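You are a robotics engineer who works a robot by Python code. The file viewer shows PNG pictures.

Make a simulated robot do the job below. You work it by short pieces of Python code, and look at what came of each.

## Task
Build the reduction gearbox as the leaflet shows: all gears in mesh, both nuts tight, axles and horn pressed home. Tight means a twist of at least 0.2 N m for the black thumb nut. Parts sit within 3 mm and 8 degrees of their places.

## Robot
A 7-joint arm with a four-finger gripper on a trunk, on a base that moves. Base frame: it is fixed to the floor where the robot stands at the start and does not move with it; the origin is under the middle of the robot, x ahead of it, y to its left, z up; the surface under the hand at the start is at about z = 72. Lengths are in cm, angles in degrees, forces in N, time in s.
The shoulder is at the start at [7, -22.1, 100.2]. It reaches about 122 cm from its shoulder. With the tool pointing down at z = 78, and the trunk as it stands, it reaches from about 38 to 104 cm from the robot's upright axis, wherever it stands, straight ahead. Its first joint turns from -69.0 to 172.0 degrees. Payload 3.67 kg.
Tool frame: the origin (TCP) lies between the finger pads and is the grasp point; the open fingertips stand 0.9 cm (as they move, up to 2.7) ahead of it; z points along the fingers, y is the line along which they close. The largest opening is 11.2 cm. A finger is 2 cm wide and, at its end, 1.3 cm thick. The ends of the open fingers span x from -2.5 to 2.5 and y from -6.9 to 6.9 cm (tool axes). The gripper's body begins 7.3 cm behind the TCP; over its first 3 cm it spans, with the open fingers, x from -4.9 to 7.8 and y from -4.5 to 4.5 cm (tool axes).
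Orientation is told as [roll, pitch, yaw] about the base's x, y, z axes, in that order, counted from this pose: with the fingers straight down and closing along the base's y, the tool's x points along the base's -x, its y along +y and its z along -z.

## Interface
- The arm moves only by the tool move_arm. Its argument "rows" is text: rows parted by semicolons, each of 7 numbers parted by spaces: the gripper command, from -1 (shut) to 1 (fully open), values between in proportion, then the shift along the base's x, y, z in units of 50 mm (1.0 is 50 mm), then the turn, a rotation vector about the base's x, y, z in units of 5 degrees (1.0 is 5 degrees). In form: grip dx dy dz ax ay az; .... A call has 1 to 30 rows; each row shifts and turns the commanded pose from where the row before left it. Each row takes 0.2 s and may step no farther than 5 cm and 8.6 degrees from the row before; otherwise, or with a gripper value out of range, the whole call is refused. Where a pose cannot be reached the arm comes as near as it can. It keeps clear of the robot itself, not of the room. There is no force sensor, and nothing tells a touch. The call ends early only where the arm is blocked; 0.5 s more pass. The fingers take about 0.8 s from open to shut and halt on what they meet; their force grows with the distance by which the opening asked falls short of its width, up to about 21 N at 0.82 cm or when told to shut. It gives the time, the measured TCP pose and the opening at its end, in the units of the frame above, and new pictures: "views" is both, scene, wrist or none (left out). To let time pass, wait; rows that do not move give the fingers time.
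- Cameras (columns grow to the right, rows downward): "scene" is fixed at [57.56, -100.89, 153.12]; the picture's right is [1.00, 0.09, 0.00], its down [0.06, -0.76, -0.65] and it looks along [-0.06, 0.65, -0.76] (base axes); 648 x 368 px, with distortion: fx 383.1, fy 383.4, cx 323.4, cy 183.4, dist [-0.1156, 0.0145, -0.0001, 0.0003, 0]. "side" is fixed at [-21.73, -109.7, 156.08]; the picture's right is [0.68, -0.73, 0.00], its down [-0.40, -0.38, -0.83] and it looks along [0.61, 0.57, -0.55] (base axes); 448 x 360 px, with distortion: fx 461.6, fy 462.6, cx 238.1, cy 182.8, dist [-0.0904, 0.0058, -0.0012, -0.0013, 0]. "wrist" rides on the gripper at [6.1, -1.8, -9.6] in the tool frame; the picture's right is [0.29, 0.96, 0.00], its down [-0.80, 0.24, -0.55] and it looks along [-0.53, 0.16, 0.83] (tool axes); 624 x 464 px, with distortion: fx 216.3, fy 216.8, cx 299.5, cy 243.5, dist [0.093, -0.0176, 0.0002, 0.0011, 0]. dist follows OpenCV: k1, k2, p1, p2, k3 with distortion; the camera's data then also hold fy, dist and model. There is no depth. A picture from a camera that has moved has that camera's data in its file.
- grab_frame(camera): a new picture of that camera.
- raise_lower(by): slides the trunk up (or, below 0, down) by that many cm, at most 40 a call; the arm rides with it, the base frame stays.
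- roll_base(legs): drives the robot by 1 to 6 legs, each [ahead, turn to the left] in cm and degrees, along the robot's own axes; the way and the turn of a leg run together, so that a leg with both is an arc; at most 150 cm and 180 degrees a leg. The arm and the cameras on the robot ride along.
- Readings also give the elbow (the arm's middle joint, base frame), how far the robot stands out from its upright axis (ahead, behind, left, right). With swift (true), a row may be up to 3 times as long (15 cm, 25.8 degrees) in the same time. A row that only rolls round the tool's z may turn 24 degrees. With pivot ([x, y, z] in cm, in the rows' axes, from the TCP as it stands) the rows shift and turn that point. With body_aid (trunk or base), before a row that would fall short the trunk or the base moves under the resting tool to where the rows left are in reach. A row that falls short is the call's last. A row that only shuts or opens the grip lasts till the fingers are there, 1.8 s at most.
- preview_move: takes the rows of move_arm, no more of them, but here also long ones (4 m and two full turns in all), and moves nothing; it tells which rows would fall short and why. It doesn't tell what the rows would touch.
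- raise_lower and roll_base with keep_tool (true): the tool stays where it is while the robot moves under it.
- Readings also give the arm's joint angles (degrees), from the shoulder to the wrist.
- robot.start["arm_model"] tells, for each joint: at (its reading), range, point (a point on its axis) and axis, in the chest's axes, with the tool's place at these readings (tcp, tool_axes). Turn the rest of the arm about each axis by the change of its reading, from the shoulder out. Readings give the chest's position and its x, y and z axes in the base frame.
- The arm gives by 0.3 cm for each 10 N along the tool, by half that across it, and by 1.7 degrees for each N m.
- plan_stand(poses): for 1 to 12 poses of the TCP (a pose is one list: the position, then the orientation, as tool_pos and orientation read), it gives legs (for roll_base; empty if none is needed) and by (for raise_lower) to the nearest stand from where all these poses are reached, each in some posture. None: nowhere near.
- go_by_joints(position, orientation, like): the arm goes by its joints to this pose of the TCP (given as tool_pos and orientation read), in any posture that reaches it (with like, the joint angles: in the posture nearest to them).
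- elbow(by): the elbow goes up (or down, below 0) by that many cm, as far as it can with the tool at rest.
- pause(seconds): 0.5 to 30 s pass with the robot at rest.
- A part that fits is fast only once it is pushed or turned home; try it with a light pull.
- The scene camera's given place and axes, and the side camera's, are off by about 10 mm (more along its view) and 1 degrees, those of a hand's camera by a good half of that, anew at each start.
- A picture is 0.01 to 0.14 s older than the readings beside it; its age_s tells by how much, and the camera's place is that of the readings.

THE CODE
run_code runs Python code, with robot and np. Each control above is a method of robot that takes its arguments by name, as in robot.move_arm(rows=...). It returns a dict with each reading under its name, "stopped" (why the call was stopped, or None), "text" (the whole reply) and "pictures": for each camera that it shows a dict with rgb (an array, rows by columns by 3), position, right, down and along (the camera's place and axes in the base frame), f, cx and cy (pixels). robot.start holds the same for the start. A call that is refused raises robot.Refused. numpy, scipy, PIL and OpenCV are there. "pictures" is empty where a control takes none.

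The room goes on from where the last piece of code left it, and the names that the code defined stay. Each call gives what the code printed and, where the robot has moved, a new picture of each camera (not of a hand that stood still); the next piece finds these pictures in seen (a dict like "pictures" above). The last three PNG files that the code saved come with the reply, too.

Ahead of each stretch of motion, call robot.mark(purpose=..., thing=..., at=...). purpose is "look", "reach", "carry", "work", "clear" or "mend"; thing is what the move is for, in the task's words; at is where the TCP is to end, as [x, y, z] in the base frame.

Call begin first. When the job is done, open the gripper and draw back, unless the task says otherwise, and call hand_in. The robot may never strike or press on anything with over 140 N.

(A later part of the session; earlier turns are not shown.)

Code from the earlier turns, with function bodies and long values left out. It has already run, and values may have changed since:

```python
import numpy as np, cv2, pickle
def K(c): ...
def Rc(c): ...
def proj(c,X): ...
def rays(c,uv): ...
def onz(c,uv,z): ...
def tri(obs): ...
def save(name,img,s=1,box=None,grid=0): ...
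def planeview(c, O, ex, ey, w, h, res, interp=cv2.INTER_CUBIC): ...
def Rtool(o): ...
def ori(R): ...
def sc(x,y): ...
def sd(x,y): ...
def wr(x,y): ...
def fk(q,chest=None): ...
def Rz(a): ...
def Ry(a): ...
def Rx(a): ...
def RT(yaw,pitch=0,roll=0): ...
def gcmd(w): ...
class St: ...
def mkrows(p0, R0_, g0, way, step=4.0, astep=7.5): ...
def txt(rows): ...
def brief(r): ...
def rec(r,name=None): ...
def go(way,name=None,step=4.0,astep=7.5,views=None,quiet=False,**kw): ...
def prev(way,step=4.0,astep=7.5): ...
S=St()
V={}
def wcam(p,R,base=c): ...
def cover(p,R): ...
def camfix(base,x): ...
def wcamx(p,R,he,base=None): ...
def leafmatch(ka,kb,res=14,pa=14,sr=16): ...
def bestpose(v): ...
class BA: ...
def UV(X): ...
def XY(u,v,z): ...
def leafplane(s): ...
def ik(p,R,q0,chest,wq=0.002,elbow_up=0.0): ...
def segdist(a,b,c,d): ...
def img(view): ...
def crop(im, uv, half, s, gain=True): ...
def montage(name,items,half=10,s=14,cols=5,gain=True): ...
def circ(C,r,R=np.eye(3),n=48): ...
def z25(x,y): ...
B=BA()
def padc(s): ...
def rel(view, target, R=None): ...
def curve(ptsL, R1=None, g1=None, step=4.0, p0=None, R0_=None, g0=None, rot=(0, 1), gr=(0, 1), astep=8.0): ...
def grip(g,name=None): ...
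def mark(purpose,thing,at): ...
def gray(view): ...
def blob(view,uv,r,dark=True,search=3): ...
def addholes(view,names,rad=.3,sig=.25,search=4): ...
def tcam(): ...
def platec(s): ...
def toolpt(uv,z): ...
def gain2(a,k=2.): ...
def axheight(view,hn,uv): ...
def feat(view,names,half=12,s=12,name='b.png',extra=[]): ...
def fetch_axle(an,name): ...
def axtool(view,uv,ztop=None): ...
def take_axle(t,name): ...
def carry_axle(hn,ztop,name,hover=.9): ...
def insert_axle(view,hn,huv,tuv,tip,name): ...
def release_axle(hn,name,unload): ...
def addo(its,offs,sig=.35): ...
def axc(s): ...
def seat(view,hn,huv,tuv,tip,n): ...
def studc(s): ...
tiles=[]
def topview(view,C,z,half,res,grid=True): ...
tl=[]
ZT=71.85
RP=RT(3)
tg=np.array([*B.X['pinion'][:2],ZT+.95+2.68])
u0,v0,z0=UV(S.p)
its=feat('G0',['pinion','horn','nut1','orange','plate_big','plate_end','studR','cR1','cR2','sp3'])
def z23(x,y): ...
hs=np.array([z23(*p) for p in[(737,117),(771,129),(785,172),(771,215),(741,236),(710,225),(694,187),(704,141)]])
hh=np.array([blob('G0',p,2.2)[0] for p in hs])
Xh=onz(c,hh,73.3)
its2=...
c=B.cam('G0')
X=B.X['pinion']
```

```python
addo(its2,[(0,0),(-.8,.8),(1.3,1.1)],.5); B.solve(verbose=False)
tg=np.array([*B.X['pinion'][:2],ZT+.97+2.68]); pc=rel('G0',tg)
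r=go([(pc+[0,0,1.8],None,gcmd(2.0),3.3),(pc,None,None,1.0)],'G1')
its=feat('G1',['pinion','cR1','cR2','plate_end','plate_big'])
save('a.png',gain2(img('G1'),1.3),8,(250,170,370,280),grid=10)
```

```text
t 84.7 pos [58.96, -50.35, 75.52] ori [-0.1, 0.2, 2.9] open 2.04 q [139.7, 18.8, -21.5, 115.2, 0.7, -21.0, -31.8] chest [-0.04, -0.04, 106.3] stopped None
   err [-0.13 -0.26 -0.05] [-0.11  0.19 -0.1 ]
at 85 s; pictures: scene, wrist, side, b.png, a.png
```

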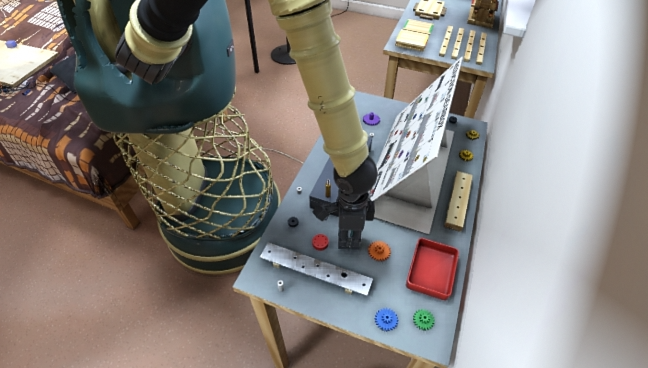

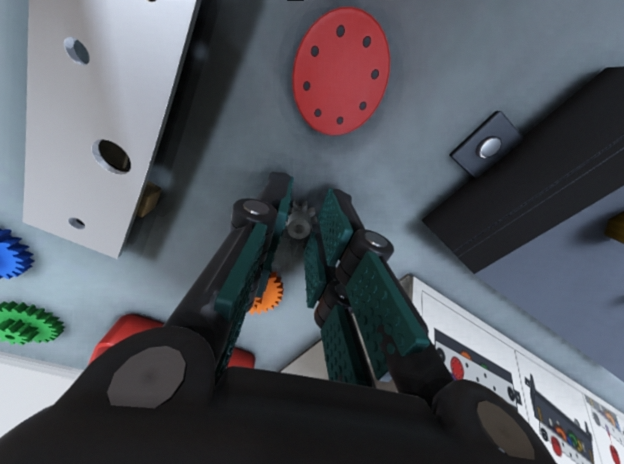

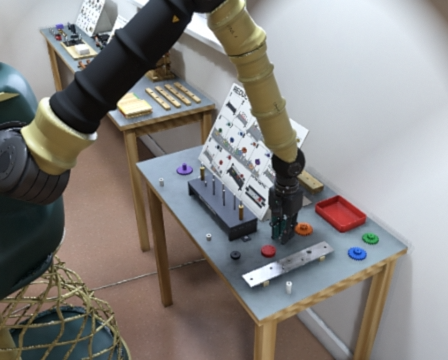

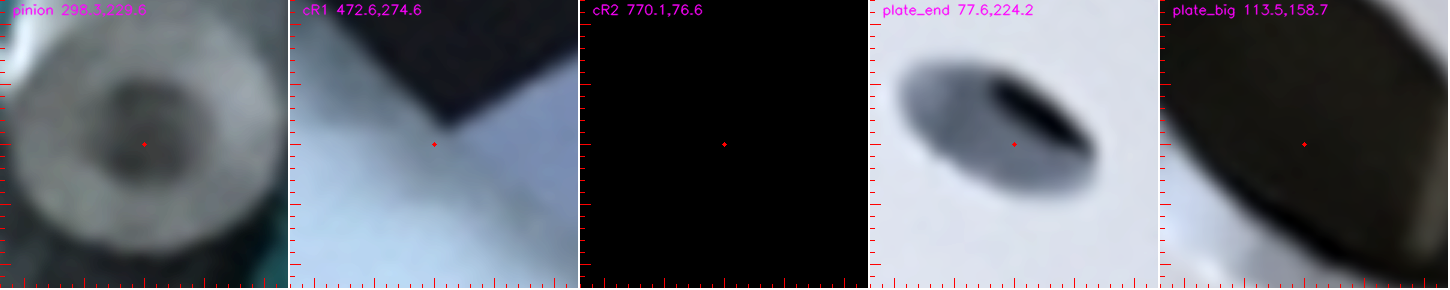

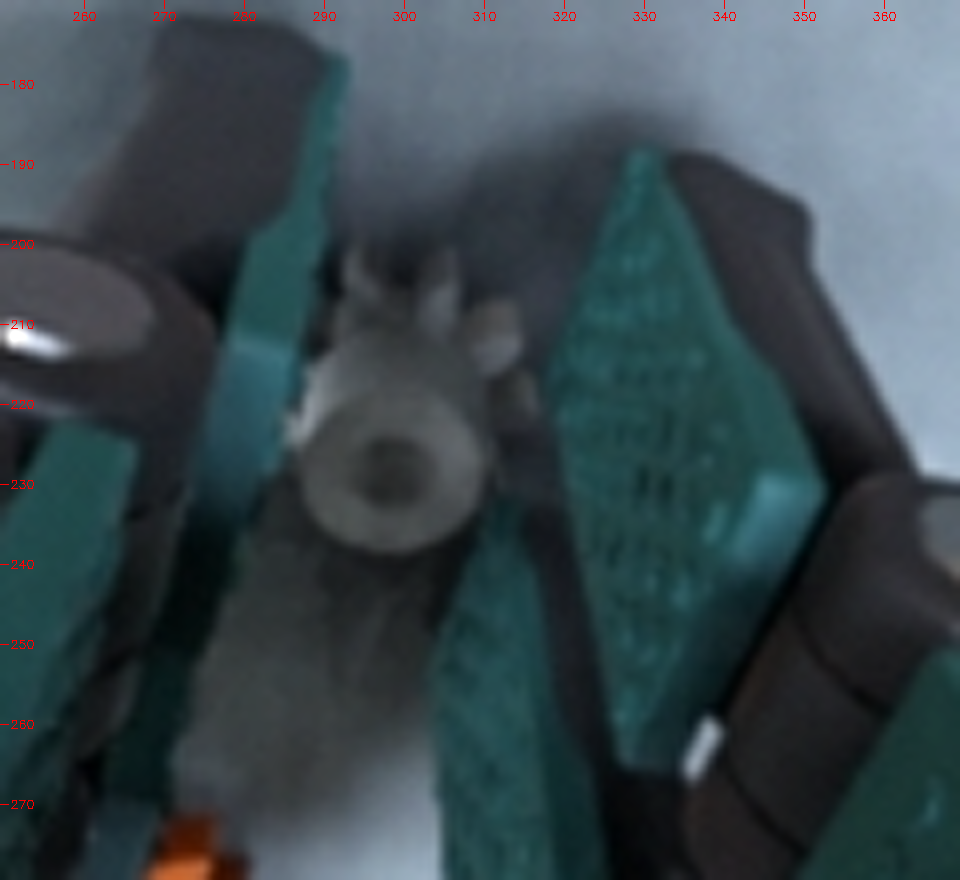

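```python
addo(its,[(.35,-1.1),(1.1,-1.0),None,(-1.4,-1.3)],.4); B.solve(verbose=False)
def intool(view,X): p,R=B.pose(view); return R.T@(np.array(X)-p)
t=intool('G1',B.X['pinion']); print(t.round(2),B.X['pinion'].round(2))
d=S.R@np.array([t[0],t[1],0])
r=go([(S.p+d,None,None),(None,None,None)],'G2')
r=grip(-1,'G3')
tc=tcam(); X=np.array([0,0,t[2]])
montage('a.png',[(k,k,proj(tc,X)[0],[proj(tc,circ(X,.7)),proj(tc,circ(X,.28))]) for k in('G2','G3')],half=30,s=11)
```

```text
[-0.16  0.05  1.91] [ 59.28 -50.27  73.67]
t 85.3 pos [59.36, -50.44, 75.46] ori [-0.1, 0.2, 2.9] open 2.04 q [139.6, 18.8, -21.4, 115.0, 0.7, -21.1, -31.8] chest [-0.01, -0.07, 106.3] stopped None
   err [ 0.12 -0.41 -0.11] [-0.11  0.19 -0.1 ]
t 86.0 pos [59.35, -50.42, 75.49] ori [-0.1, 0.2, 2.9] open 0.82 q [139.6, 18.8, -21.4, 115.0, 0.7, -21.2, -31.7] chest [-0.02, -0.06, 106.3] stopped None
at 86 s; pictures: scene, wrist, side, a.png
```

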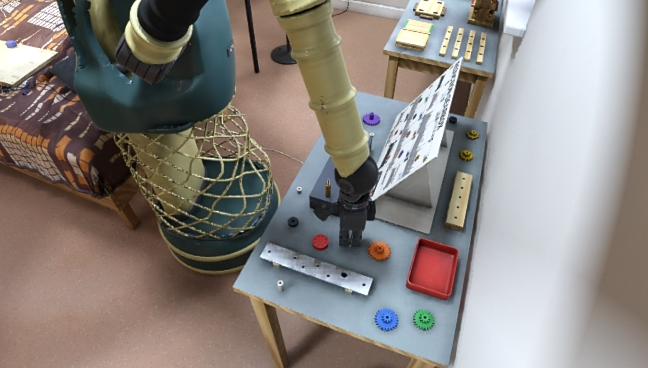

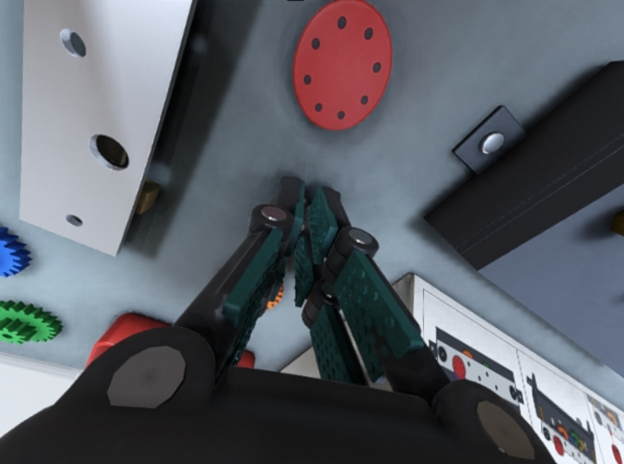

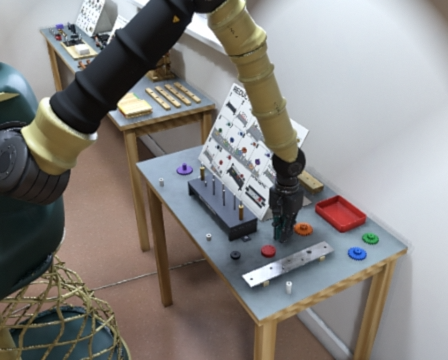

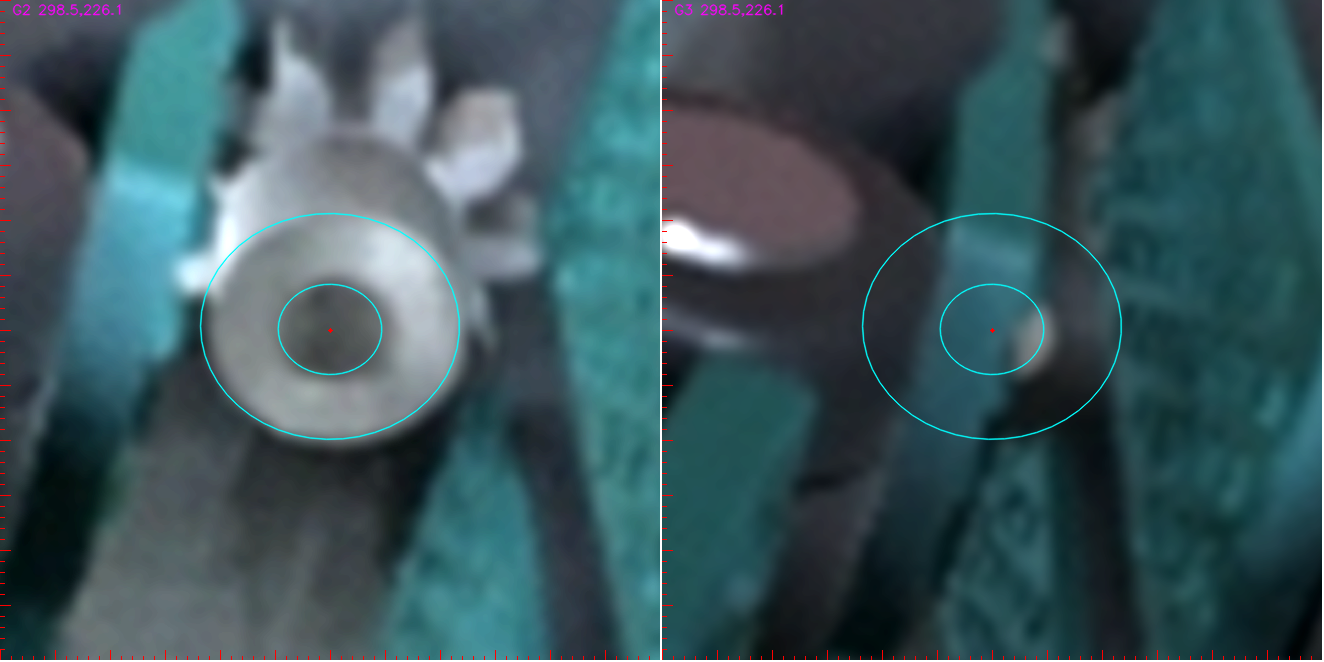

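```python
PZ=3.7
tg=np.array([*B.X['motor'][:2],B.par['zp']+PZ]); mark('carry','pinion',tg)
ERR=np.array([0.05,-0.28,-0.03]); pc=np.array([*tg[:2],78.78+PZ+.5])-ERR
u0,v0,z0=UV(S.p); u1,v1,z1=UV(pc)
r=go(curve([XY(u0-.3,v0,81),XY(66.5,-28,88.5),XY(62.5,-16,90),XY(u1,v1-1.5,89.3),XY(u1,v1,86.5)],step=3.6)+[(pc,None,None,1.3)],'G4')
its=feat('G4',['t1','t2','t3','t4','t5','studL','sp1','sp2','purple','studR'])
save('a.png',gain2(img('G4'),1.2),2.3)
```

```text
t 89.4 pos [57.7, -20.82, 82.93] ori [-0.1, 0.2, 2.9] open 0.82 q [148.6, -5.7, -1.4, 127.9, 15.2, -21.5, -15.3] chest [-0.01, -0.04, 106.33] stopped None
   err [ 0.11 -0.44 -0.08] [-0.11  0.19 -0.1 ]
at 89 s; pictures: scene, wrist, side, b.png, a.png
```

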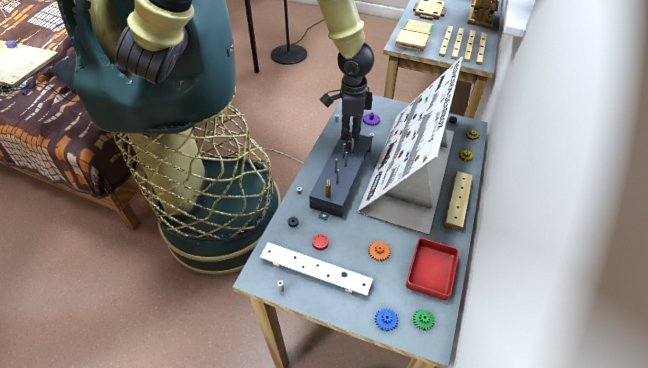

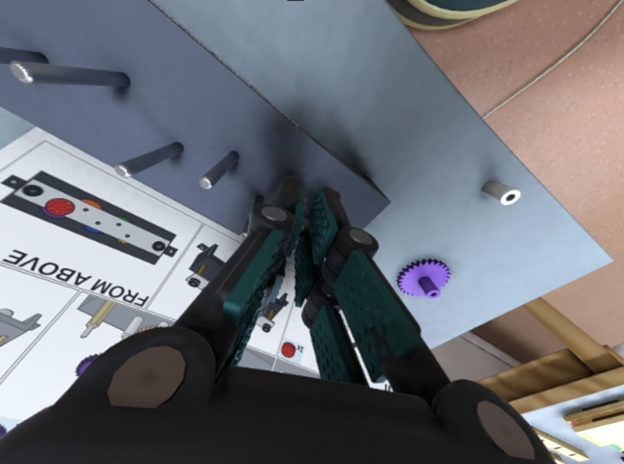

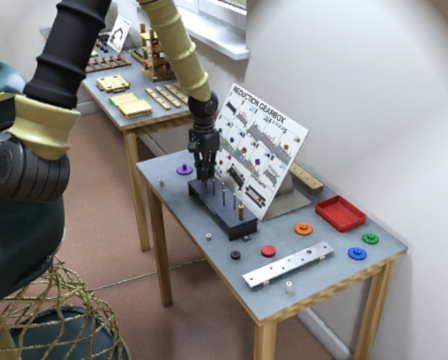

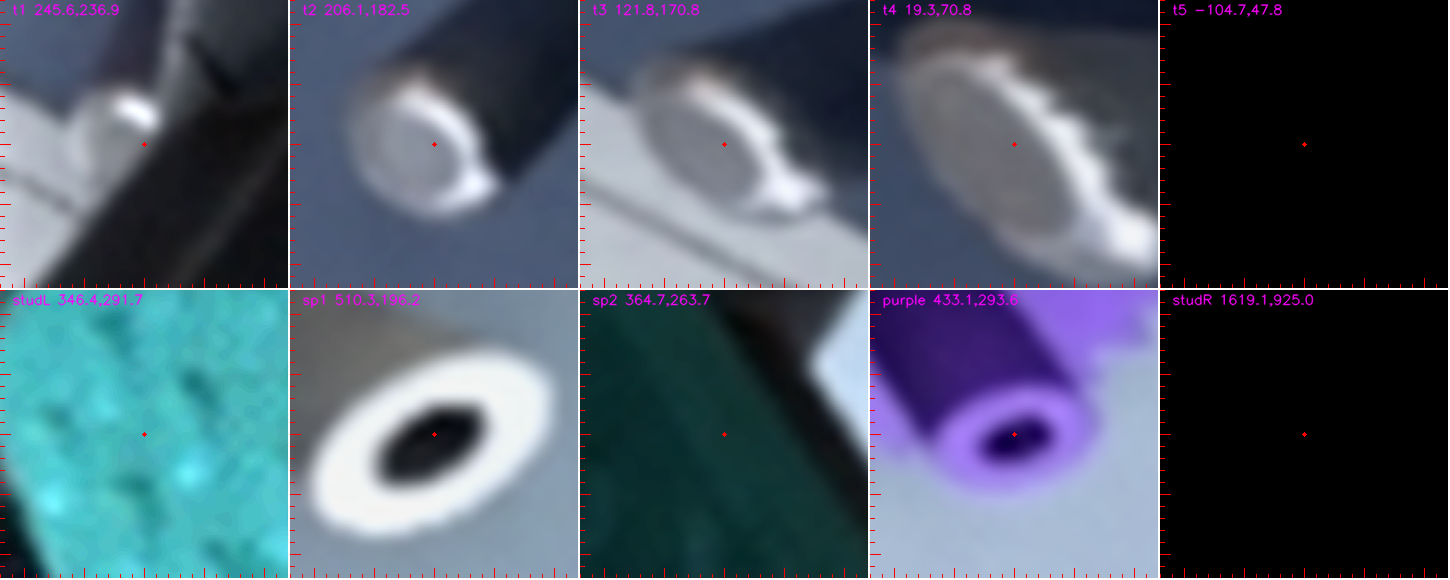

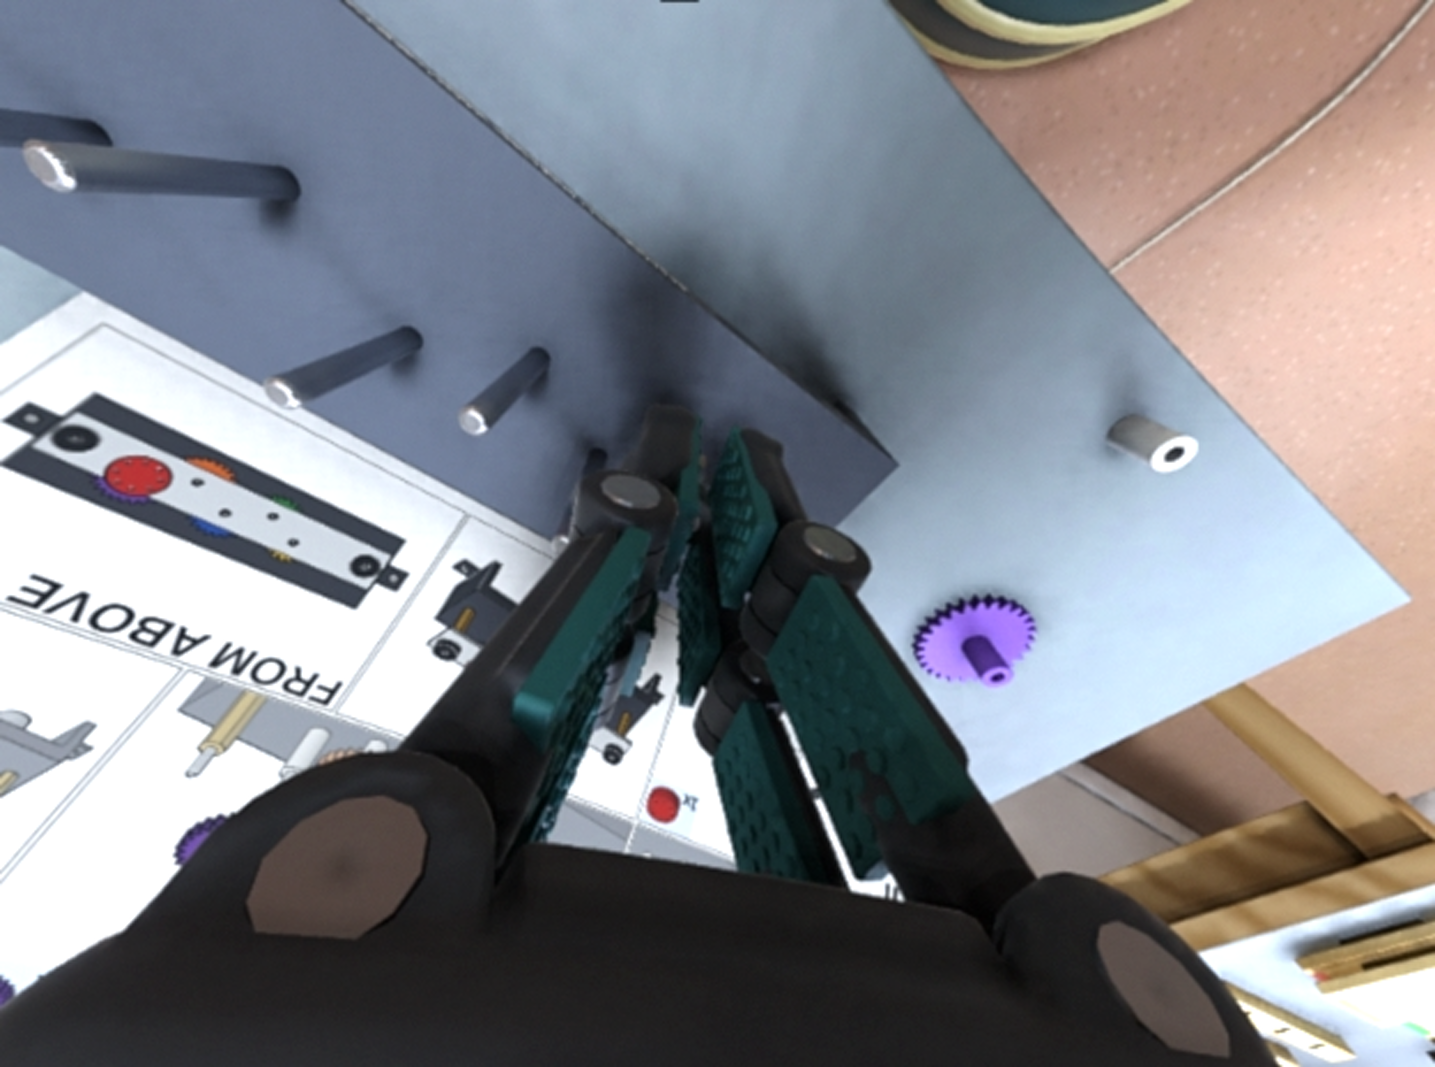

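```python
addo(its,[None,(-1.75,1.0),(-1.75,1.0),(-1.75,.75),None,None,(-.25,1.0),None,(.2,.5)],.4)
B.add('cL2','G4',z23(898,464),.5); B.add('cL2','start',np.array(wr(338,756))+[1.1,-.4],.4); B.add('tableNL','G4',z23(1410,599),.5)
B.solve(verbose=False); print(B.he.round(3),B.par['zp'],B.dv['G4'].round(2)); B.show('motor'); B.show('cL'); B.show('tab'); B.show('sp')
t=intool('G4',B.X['motor']); print('shaft in tool',t.round(2)); print(ori(B.pose('G4')[1]))
c=B.cam('G4')
montage('a.png',[(n,'G4',proj(c,B.X[n])[0],[proj(c,circ(B.X[n],.3))]) for n in('h1','h2','h3','h4','h5')]+[(n,'G4',proj(c,B.X[n])[0],[proj(c,circ(B.X[n],.2))]) for n in('t1','t2','t3','t4')],half=12,s=12)
```

```text
[0.11  0.005 0.317 0.971 0.058 0.093] 77.15597058270744 [-0.02  0.03 -0.03 -0.02  0.01 -0.04]
motor [ 57.64 -20.67  78.79] [0.03 0.06 0.1 ] uv [61.1 -4.  78.8]
cL2 [ 55.51 -14.37  77.21] [0.05 0.12 0.22] uv [57.3  1.5 77.2]
tableNL [55.38 14.08 71.96] [0.09 0.37 0.23] uv [49.4 28.8 72. ]
tableNR [ 33.25 -64.47  71.43] [0.1  0.13 0.22] uv [ 49.7 -52.8  71.4]
sp1 [52.89 -4.03 74.37] [0.05 0.14 0.15] uv [51.9 10.7 74.4]
sp2 [ 64.33 -10.28  72.68] [0.06 0.1  0.17] uv [64.7  7.9 72.7]
sp3 [ 44.87 -35.22  73.54] [0.04 0.03 0.09] uv [ 52.8 -21.5  73.5]
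sp4 [ 44.58 -63.97  75.2 ] [0.1  0.12 0.2 ] uv [ 60.5 -49.2  75.2]
shaft in tool [-0.02  0.05  4.13]
[-0.08762965  0.12993923  2.84617984]
at 89 s; pictures: a.png
```

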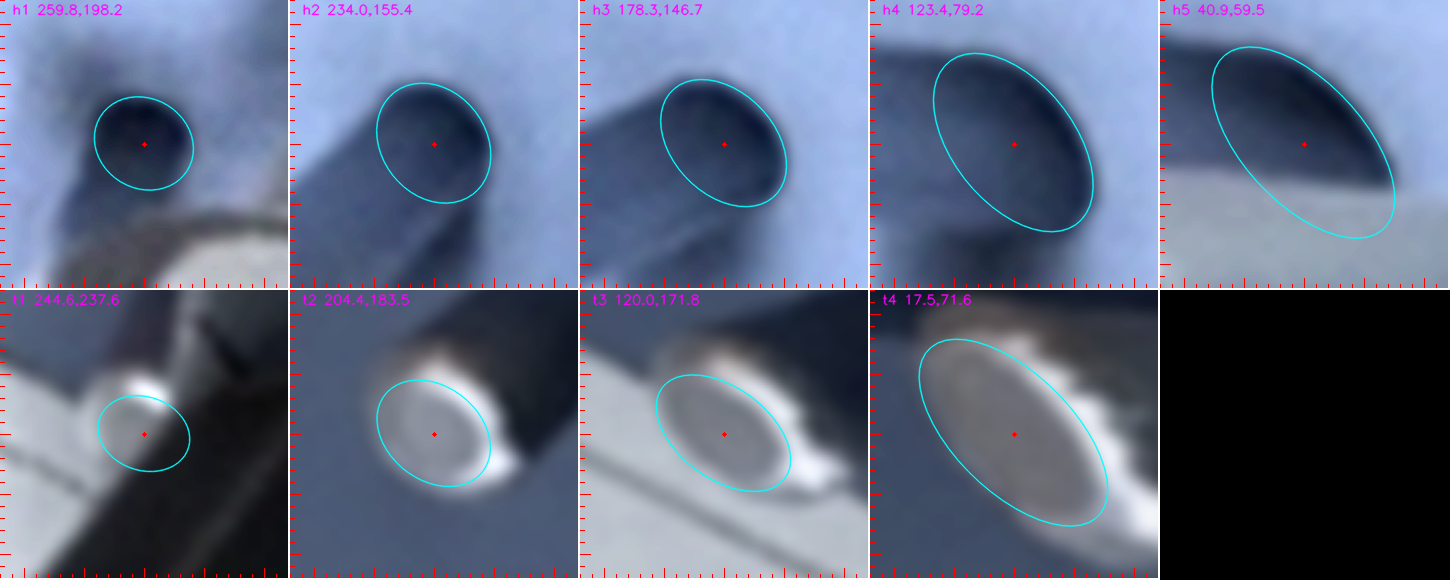

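```python
def give(a,b): return (B.pose(a)[0]-V[a]['cp']-(B.pose(b)[0]-V[b]['cp'])).round(2)
mark('work','pinion',[*B.X['motor'][:2],B.par['zp']+PZ])
d=S.R@np.array([t[0],t[1]-.01,0])
r=go([(S.p+d+[0,0,-.25],None,None),(S.p+d+[0,0,-1.25],None,None,.25)],'G5')
print('give',give('G5','G4'),'bottom above plate',round(B.pose('G5')[0][2]-PZ-B.par['zp'],2))
save('a.png',gain2(np.hstack([img(k)[190:250,285:325] for k in('G3','G4','G5')]),2.5),11)
```

```text
t 90.6 pos [57.55, -20.61, 81.63] ori [0.0, 0.4, 2.9] open 0.82 q [147.1, -5.6, -1.2, 127.6, 15.3, -20.5, -15.2] chest [-0.0, -0.03, 106.31] stopped None
   err [-0.06 -0.27 -0.13] [-0.02  0.4  -0.1 ]
give [-0.02  0.1   0.  ] bottom above plate 0.81
at 91 s; pictures: scene, wrist, side, a.png
```

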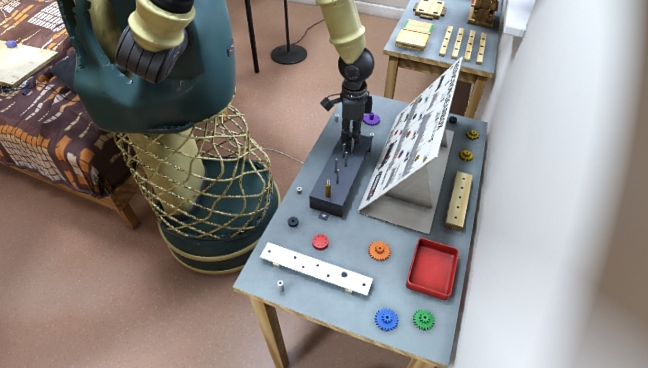

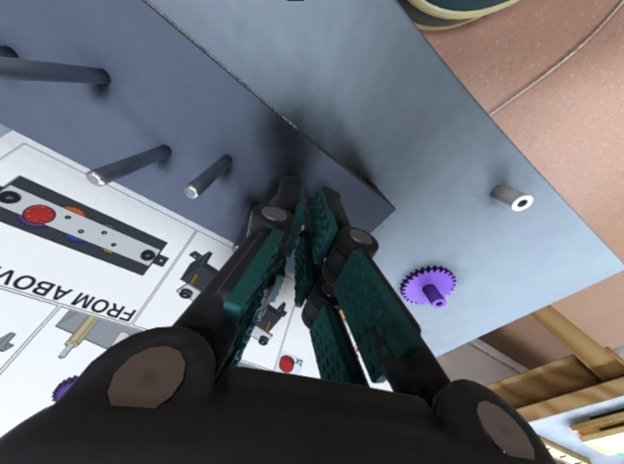

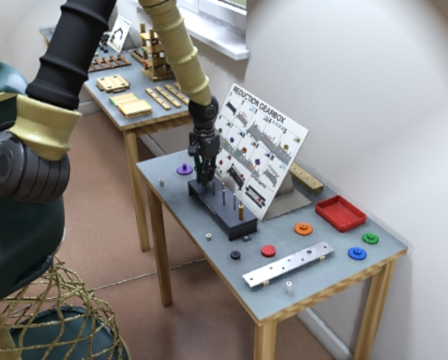

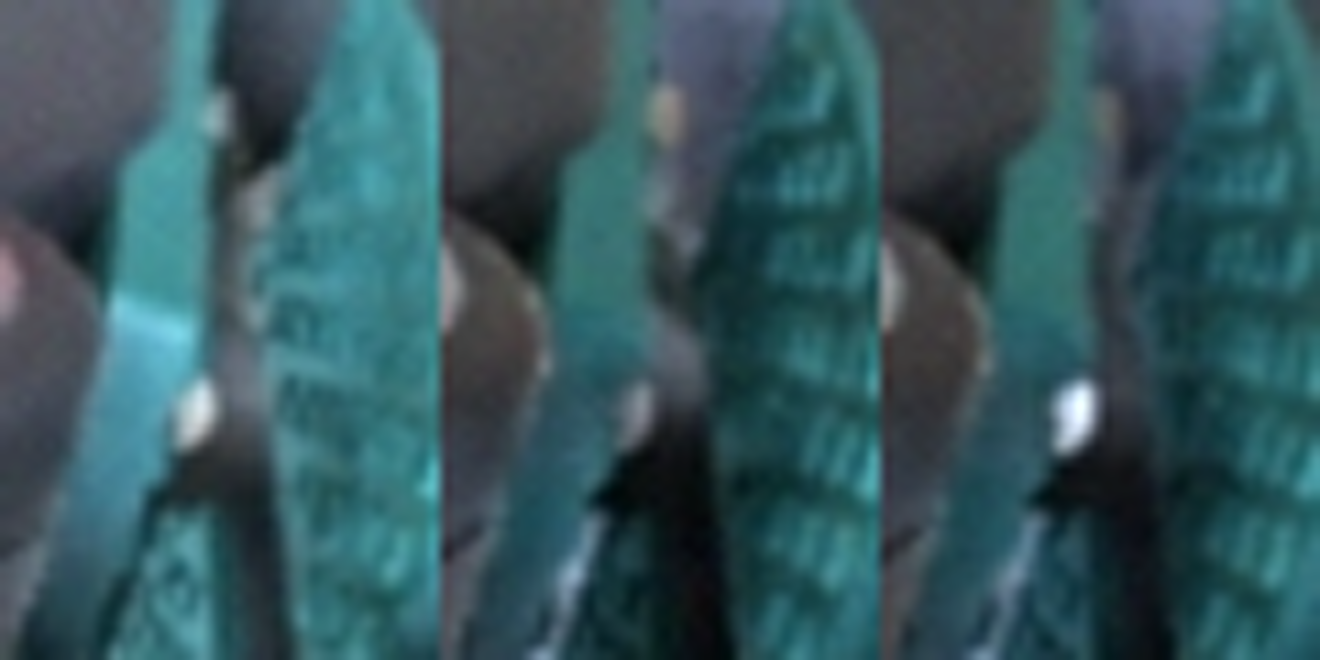

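```python
r=go([(S.p+[0,0,-1.35],None,None,.35)],'G6')
print('give',give('G6','G4'),'bottom above plate',round(B.pose('G6')[0][2]-PZ-B.par['zp'],2))
save('a.png',gain2(np.hstack([img(k)[190:250,285:325] for k in('G4','G5','G6')]),2.5),11)
its=feat('G6',['t2','t3','sp1','purple','cL2'])
```

```text
t 91.6 pos [57.67, -20.63, 80.69] ori [-0.1, 0.0, 2.9] open 0.82 q [145.9, -5.4, -1.0, 127.6, 15.3, -19.0, -15.2] chest [-0.07, -0.14, 106.15] stopped None
   err [ 0.06 -0.29  0.28] [-0.1  -0.01 -0.1 ]
give [0.03 0.05 0.4 ] bottom above plate -0.14
at 92 s; pictures: scene, wrist, side, a.png, b.png
```

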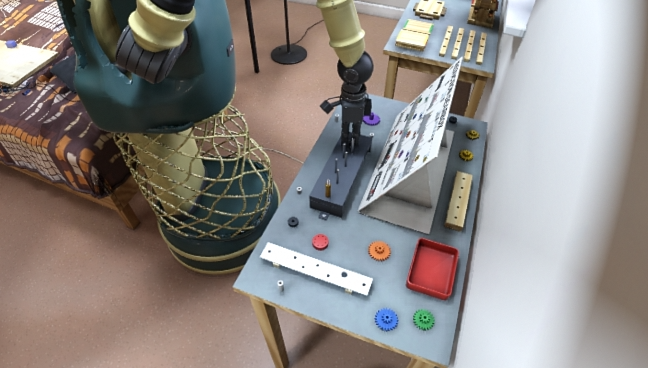

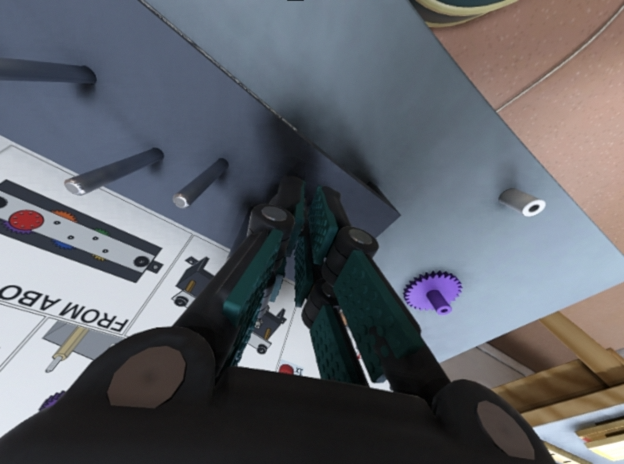

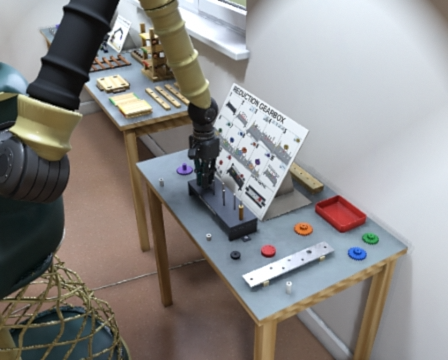

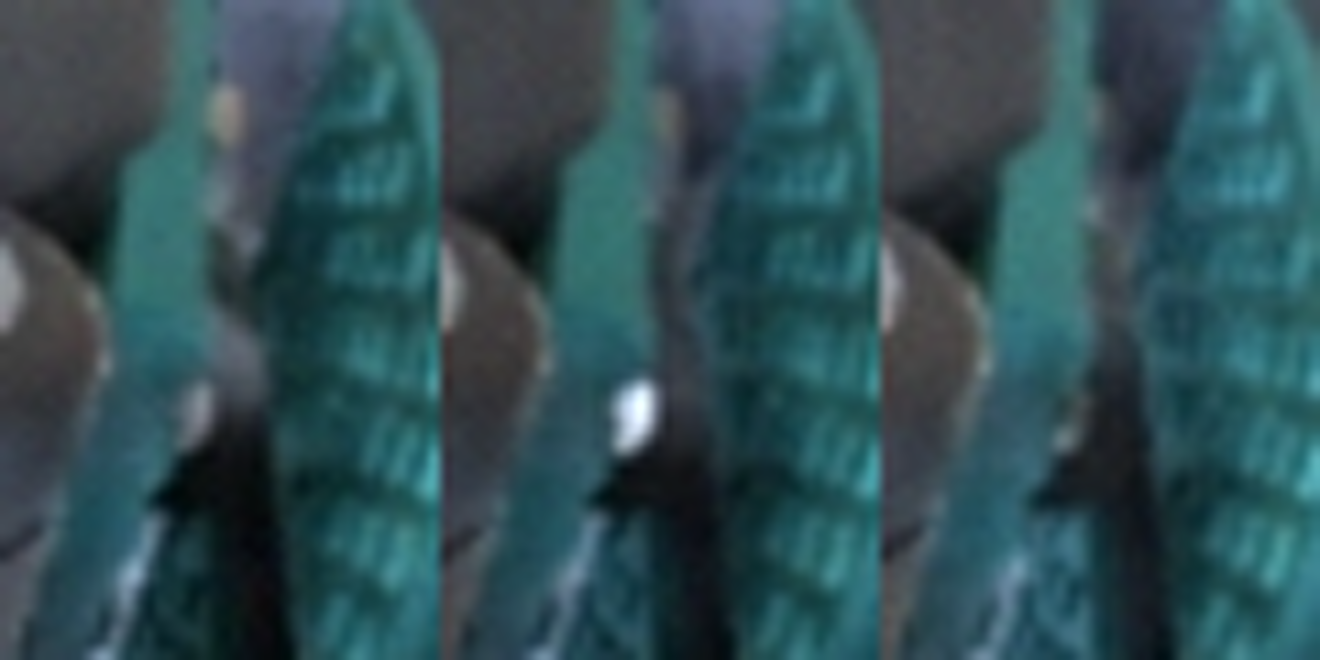

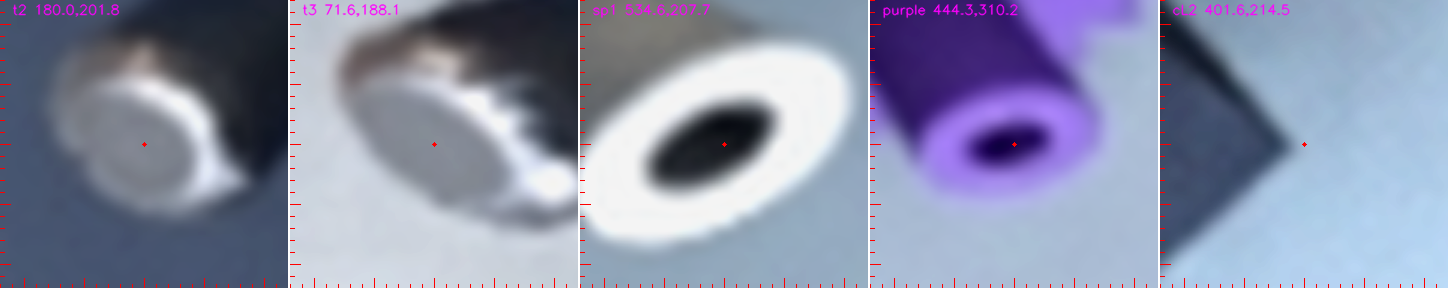

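```python
addo(its,[(-.6,.3),(-.5,-.2),(-1.1,.15),(-.4,-.1),(-.7,.3)],.4); B.solve(verbose=False); print(B.pose('G6')[0][2]-B.par['zp'])
ZT=71.9
p0=S.p.copy(); mark('clear','pinion',p0+[0,0,7])
r=go([(p0+[0,0,.35],None,gcmd(1.45)),(None,None,None),(p0+[0,0,5.4],None,None,2.5),(p0+[0,0,7.4],None,gcmd(2.4))],'G7')
c=B.cam('G7'); X=np.array([*B.X['motor'][:2],B.par['zp']+1.78])
its=feat('G7',['t1','t2','t3','t4','sp1','purple','cL2','sp2','studL'],extra=[('pin','G7',proj(c,X)[0],[proj(c,circ(X,.7)),proj(c,circ(X,.28))])])
save('a.png',gain2(img('G7'),1.3),8,(230,140,370,260),grid=10)
```

```text
3.570970020346394
t 93.4 pos [57.68, -20.65, 87.83] ori [-0.1, -0.1, 2.9] open 2.38 q [153.9, -7.0, -2.0, 127.6, 15.5, -27.2, -15.5] chest [-0.05, -0.05, 106.16] stopped None
   err [ 0.07 -0.31  0.02] [-0.09 -0.11 -0.1 ]
at 93 s; pictures: scene, wrist, side, b.png, a.png
```

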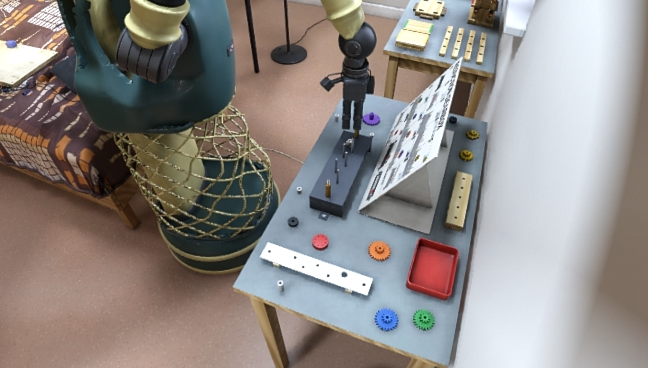

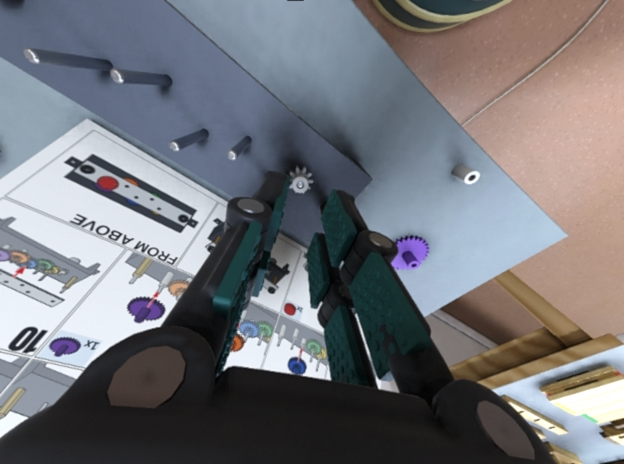

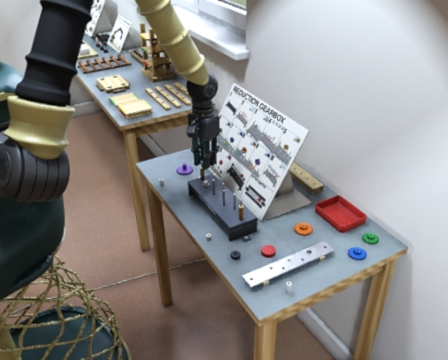

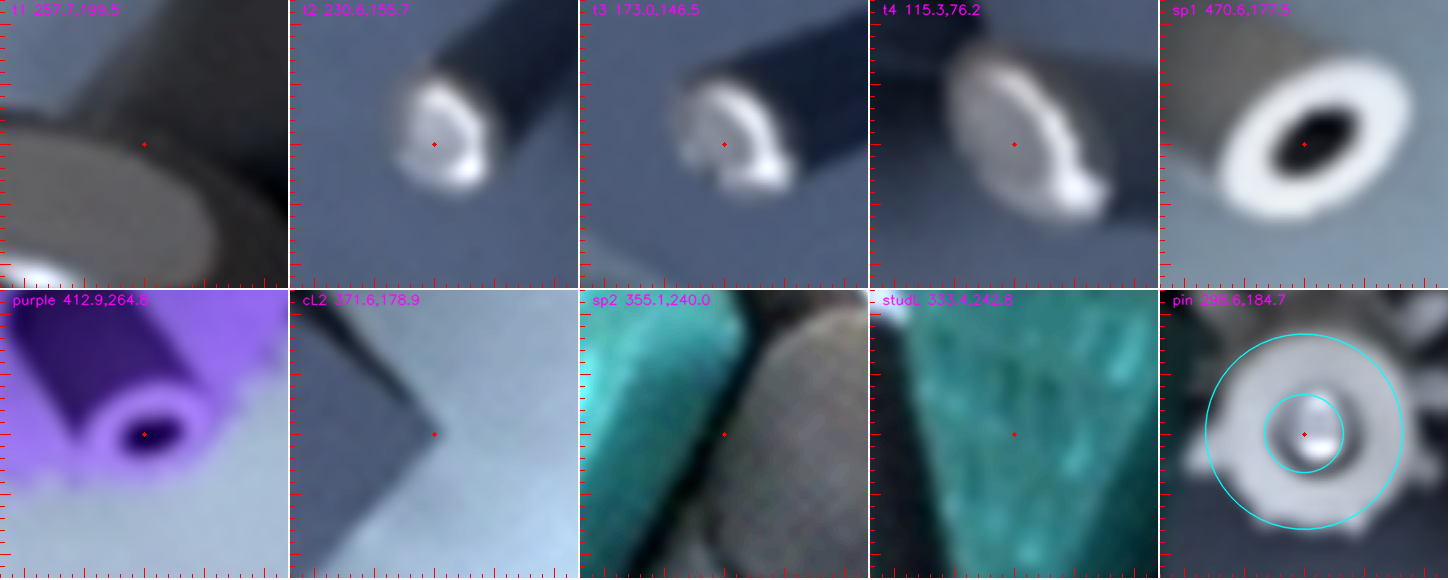

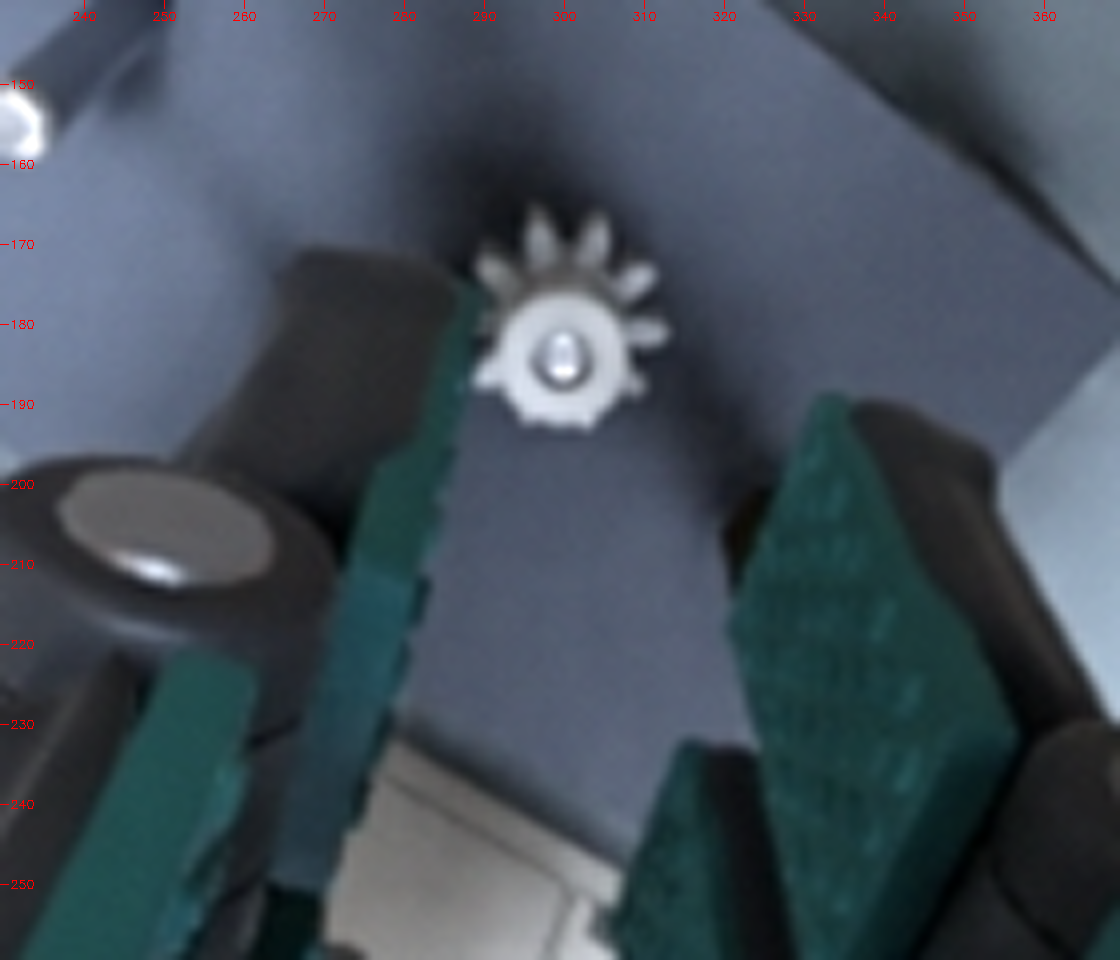

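```python
addo(its,[None,(0,-.5),(-.2,-.5),(-.2,-.5),(.9,-.3),(.65,.05),(1.0,0)],.4); B.X['pinT']=X.copy(); B.add('pinT','G7',its[-1][2]+[1.2,-.3],.3)
def pinc(s): return (s.X['pinT'][:2]-s.X['motor'][:2])/.02
B.extra.append(pinc); B.solve(verbose=False); B.show('pinT'); B.show('motor')
def err(view): return B.pose(view)[0]-V[view]['cp']
RS=RT(-16); ERR=np.array([0.05,-0.28,-0.03])
tg=np.array([*B.X['sp2'][:2],ZT+.15+2.68]); mark('reach','spacer',tg); pc=tg-ERR+[0,0,.9]
u0,v0,z0=UV(S.p); u1,v1,z1=UV(pc)
r=go(curve([XY(62.8,2.5,87.6),XY(u1-.2,v1-.6,84),XY(u1,v1,79)],R1=RS,step=3.5,rot=(0,.6))+[(pc,None,None,1.7)],'H0')
def spview(view,n,others,rad=.7):
    c=B.cam(view); X=B.X[n]
    its=[(n,view,proj(c,X)[0],[proj(c,circ(X,rad)),proj(c,circ(X,.32))])]+[(m,view,proj(c,B.X[m])[0]) for m in others]
    montage('b.png',its,half=15,s=10); return its
its=spview('H0','sp2',['purple','sp1','cL2','studL'])
```

```text
pinT [ 57.6  -18.53  86.68] [0.05 0.05 0.11] uv [60.5 -1.9 86.7]
motor [ 57.62 -18.55  76.85] [0.04 0.06 0.1 ] uv [60.5 -2.  76.8]
t 95.5 pos [64.36, -10.23, 75.72] ori [-0.3, 0.0, -16.1] open 2.38 q [137.9, -13.1, 5.1, 116.2, 16.5, -21.3, 13.3] chest [-0.07, -0.05, 106.14] stopped None
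   err [ 0.1  -0.24  0.06] [-0.29  0.08 -0.1 ]
at 95 s; pictures: scene, wrist, side, b.png
```

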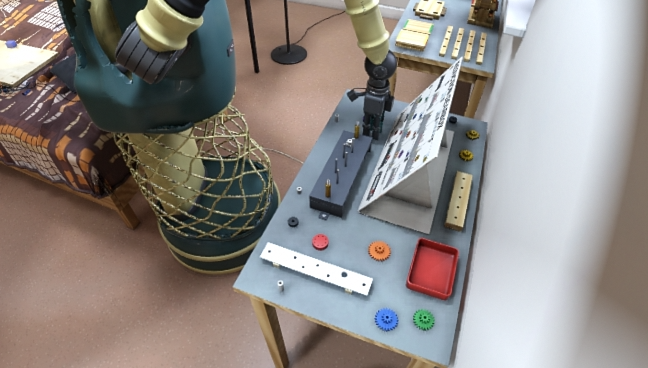

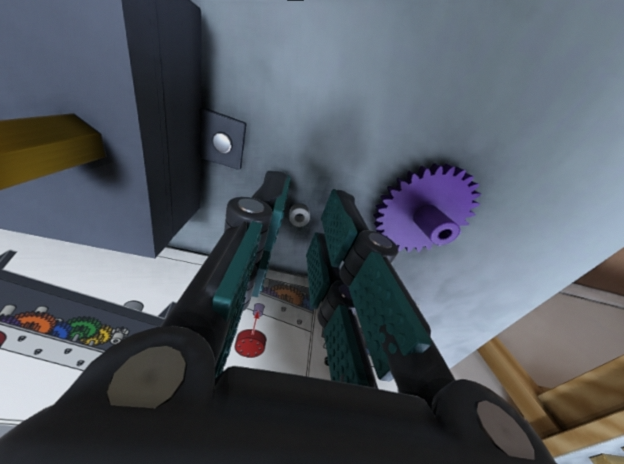

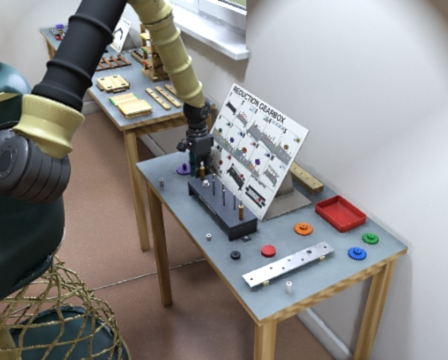

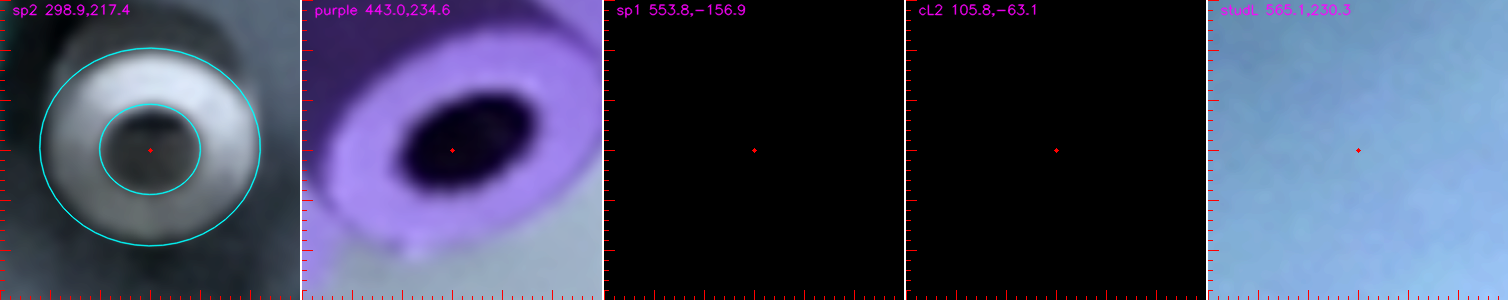

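```python
B.add('pinT','G7',(299.8,184.4),.3); B.X['motor']=np.array([57.64,-20.67,78.79]); B.X['pinT']=np.array([57.64,-20.67,78.95])
addo(its,[(.2,.2),(1.5,-.7)],.35); B.solve(verbose=True)
B.show('pinT'); B.show('motor'); B.show('sp'); print(intool('H0',B.X['sp2']).round(2))
```

```text
cost 125.7 n 514 he [0.104 0.003 0.321 0.967 0.046 0.099] sd [0.023 0.019 0.061 0.061 0.071 0.05 ]
fixed {'scene': [0.16, -0.27, 0.29, -0.12, 0.28, 0.43], 'side': [-0.48, -0.47, 0.63, -0.43, 0.24, 0.46]} {'lu': np.float64(69.493), 'lyaw': np.float64(-16.063), 'ltilt': np.float64(29.948), 'pa': np.float64(2.505), 'pb': np.float64(0.494), 'pd': np.float64(0.02), 'pz0': np.float64(0.883), 'pz1': np.float64(2.27), 'pz2': np.float64(2.64), 'zp': np.float64(77.147)}
  scene 38 rms 0.25 worst tableNL [-0.8 -0.3] 
  side 29 rms 0.21 worst leafTL [-0.3 -0.9] 
  start 79 rms 0.17 worst cR1 [-0.4 -1.1] [-0.   -0.02  0.05 -0.03  0.01 -0.06]
  L1 47 rms 0.04 worst lfL1L29 [-0.2 -0.1] [ 0.02  0.03 -0.01 -0.01  0.01 -0.03]
  L2 47 rms 0.04 worst lfL1L29 [0.2 0.1] [-0.03  0.02  0.03  0.04  0.01 -0.01]
  A0 11 rms 0.10 worst a2 [0.2 0.3] [ 0.    0.   -0.   -0.02 -0.03  0.03]
  A1 7 rms 0.10 worst stFL [0.2 0. ] [-0.03 -0.03  0.02  0.01  0.03  0.03]
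  tool 21 rms 0.25 worst lgpad1_1_-1 [-0.1  0.6] [-0. -0.  0.  0.  0. -0.]
  A2 5 rms 0.11 worst a2 [ 0.  -0.2] [-0.03 -0.03 -0.03 -0.02  0.01  0.02]
  A3 4 rms 0.10 worst stFL [-0.1 -0.2] [-0.01  0.01 -0.02 -0.01 -0.   -0.02]
  B0 7 rms 0.15 worst studR [0.  0.5] [-0.01  0.01 -0.02 -0.06  0.01 -0.02]
  B1 5 rms 0.13 worst h5 [-0.   0.3] [-0.06  0.01  0.04 -0.01  0.04 -0.02]
  B2 4 rms 0.16 worst cR2 [-0.2  0.1] [-0.   -0.04  0.06 -0.   -0.03  0.  ]
  B3 4 rms 0.14 worst cR2 [0.1 0.3] [-0.02 -0.03 -0.01  0.05  0.04 -0.  ]
  B4 4 rms 0.12 worst cR2 [-0.1 -0.2] [ 0.02 -0.   -0.01 -0.    0.01  0.02]
  B5 8 rms 0.12 worst cR2 [0.2 0.1] [-0.07  0.04  0.   -0.    0.04 -0.  ]
  B8 9 rms 0.09 worst motor [ 0.1 -0.1] [ 0.   -0.06 -0.04  0.01 -0.    0.05]
  C0 2 rms 0.10 worst stFL [-0.1  0.2] [-0.01  0.02  0.03  0.04 -0.    0.  ]
  C5 6 rms 0.10 worst h2 [-0.2 -0.1] [ 0.06  0.01 -0.02 -0.01 -0.02 -0.01]
  D0 2 rms 0.05 worst yA [0.1 0. ] [-0.01 -0.01 -0.02 -0.02  0.    0.  ]
  D2 5 rms 0.08 worst studL [ 0.1 -0.1] [ 0.05 -0.   -0.04  0.01 -0.01  0.01]
  D5 7 rms 0.07 worst studL [-0.2 -0. ] [ 0.05  0.    0.02  0.01  0.01 -0.01]
  E0 1 rms 0.09 worst yA [-0.1 -0. ] [ 0.03 -0.    0.    0.   -0.01 -0.03]
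  E2 3 rms 0.07 worst t3 [0.1 0.1] [-0.01  0.01  0.02  0.01 -0.    0.  ]
  E5 2 rms 0.07 worst t2 [-0.   0.1] [ 0.03  0.03  0.02  0.   -0.    0.  ]
  F2 3 rms 0.07 worst t3 [ 0.  -0.1] [-0.02 -0.04  0.02 -0.    0.   -0.  ]
  F5 5 rms 0.11 worst motor [-0.1  0.2] [-0.02  0.01  0.03  0.04 -0.    0.05]
  G0 11 rms 0.13 worst t5 [ 0.3 -0.4] [ 0.    0.03 -0.05 -0.03 -0.07 -0.02]
  G1 3 rms 0.06 worst pinion [-0.1  0. ] [ 0.06  0.01 -0.01  0.01  0.    0.02]
  G4 7 rms 0.18 worst cL2 [0.4 0.3] [-0.03  0.03 -0.03 -0.01  0.   -0.02]
  G6 5 rms 0.08 worst t3 [0.  0.1] [-0.03  0.03  0.02  0.01  0.02  0.04]
  G7 7 rms 0.12 worst cL2 [-0.2 -0.1] [ 0.03 -0.01 -0.03 -0.03 -0.01 -0.01]
  H0 2 rms 0.05 worst purple [-0.1  0.1] [ 0.03 -0.03 -0.01 -0.   -0.   -0.02]
pinT [ 57.64 -20.6   78.85] [0.03 0.04 0.14] uv [61.1 -3.9 78.8]
motor [ 57.64 -20.6   78.72] [0.03 0.04 0.08] uv [61.1 -3.9 78.7]
sp1 [52.88 -4.01 74.36] [0.04 0.12 0.13] uv [51.9 10.7 74.4]
sp2 [ 64.34 -10.29  72.72] [0.04 0.04 0.09] uv [64.7  7.8 72.7]
sp3 [ 44.86 -35.22  73.53] [0.04 0.03 0.09] uv [ 52.8 -21.5  73.5]
sp4 [ 44.58 -63.98  75.19] [0.1  0.12 0.2 ] uv [ 60.5 -49.2  75.2]
[0.03 0.03 2.95]
at 95 s; pictures: none, as the robot has not moved
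```

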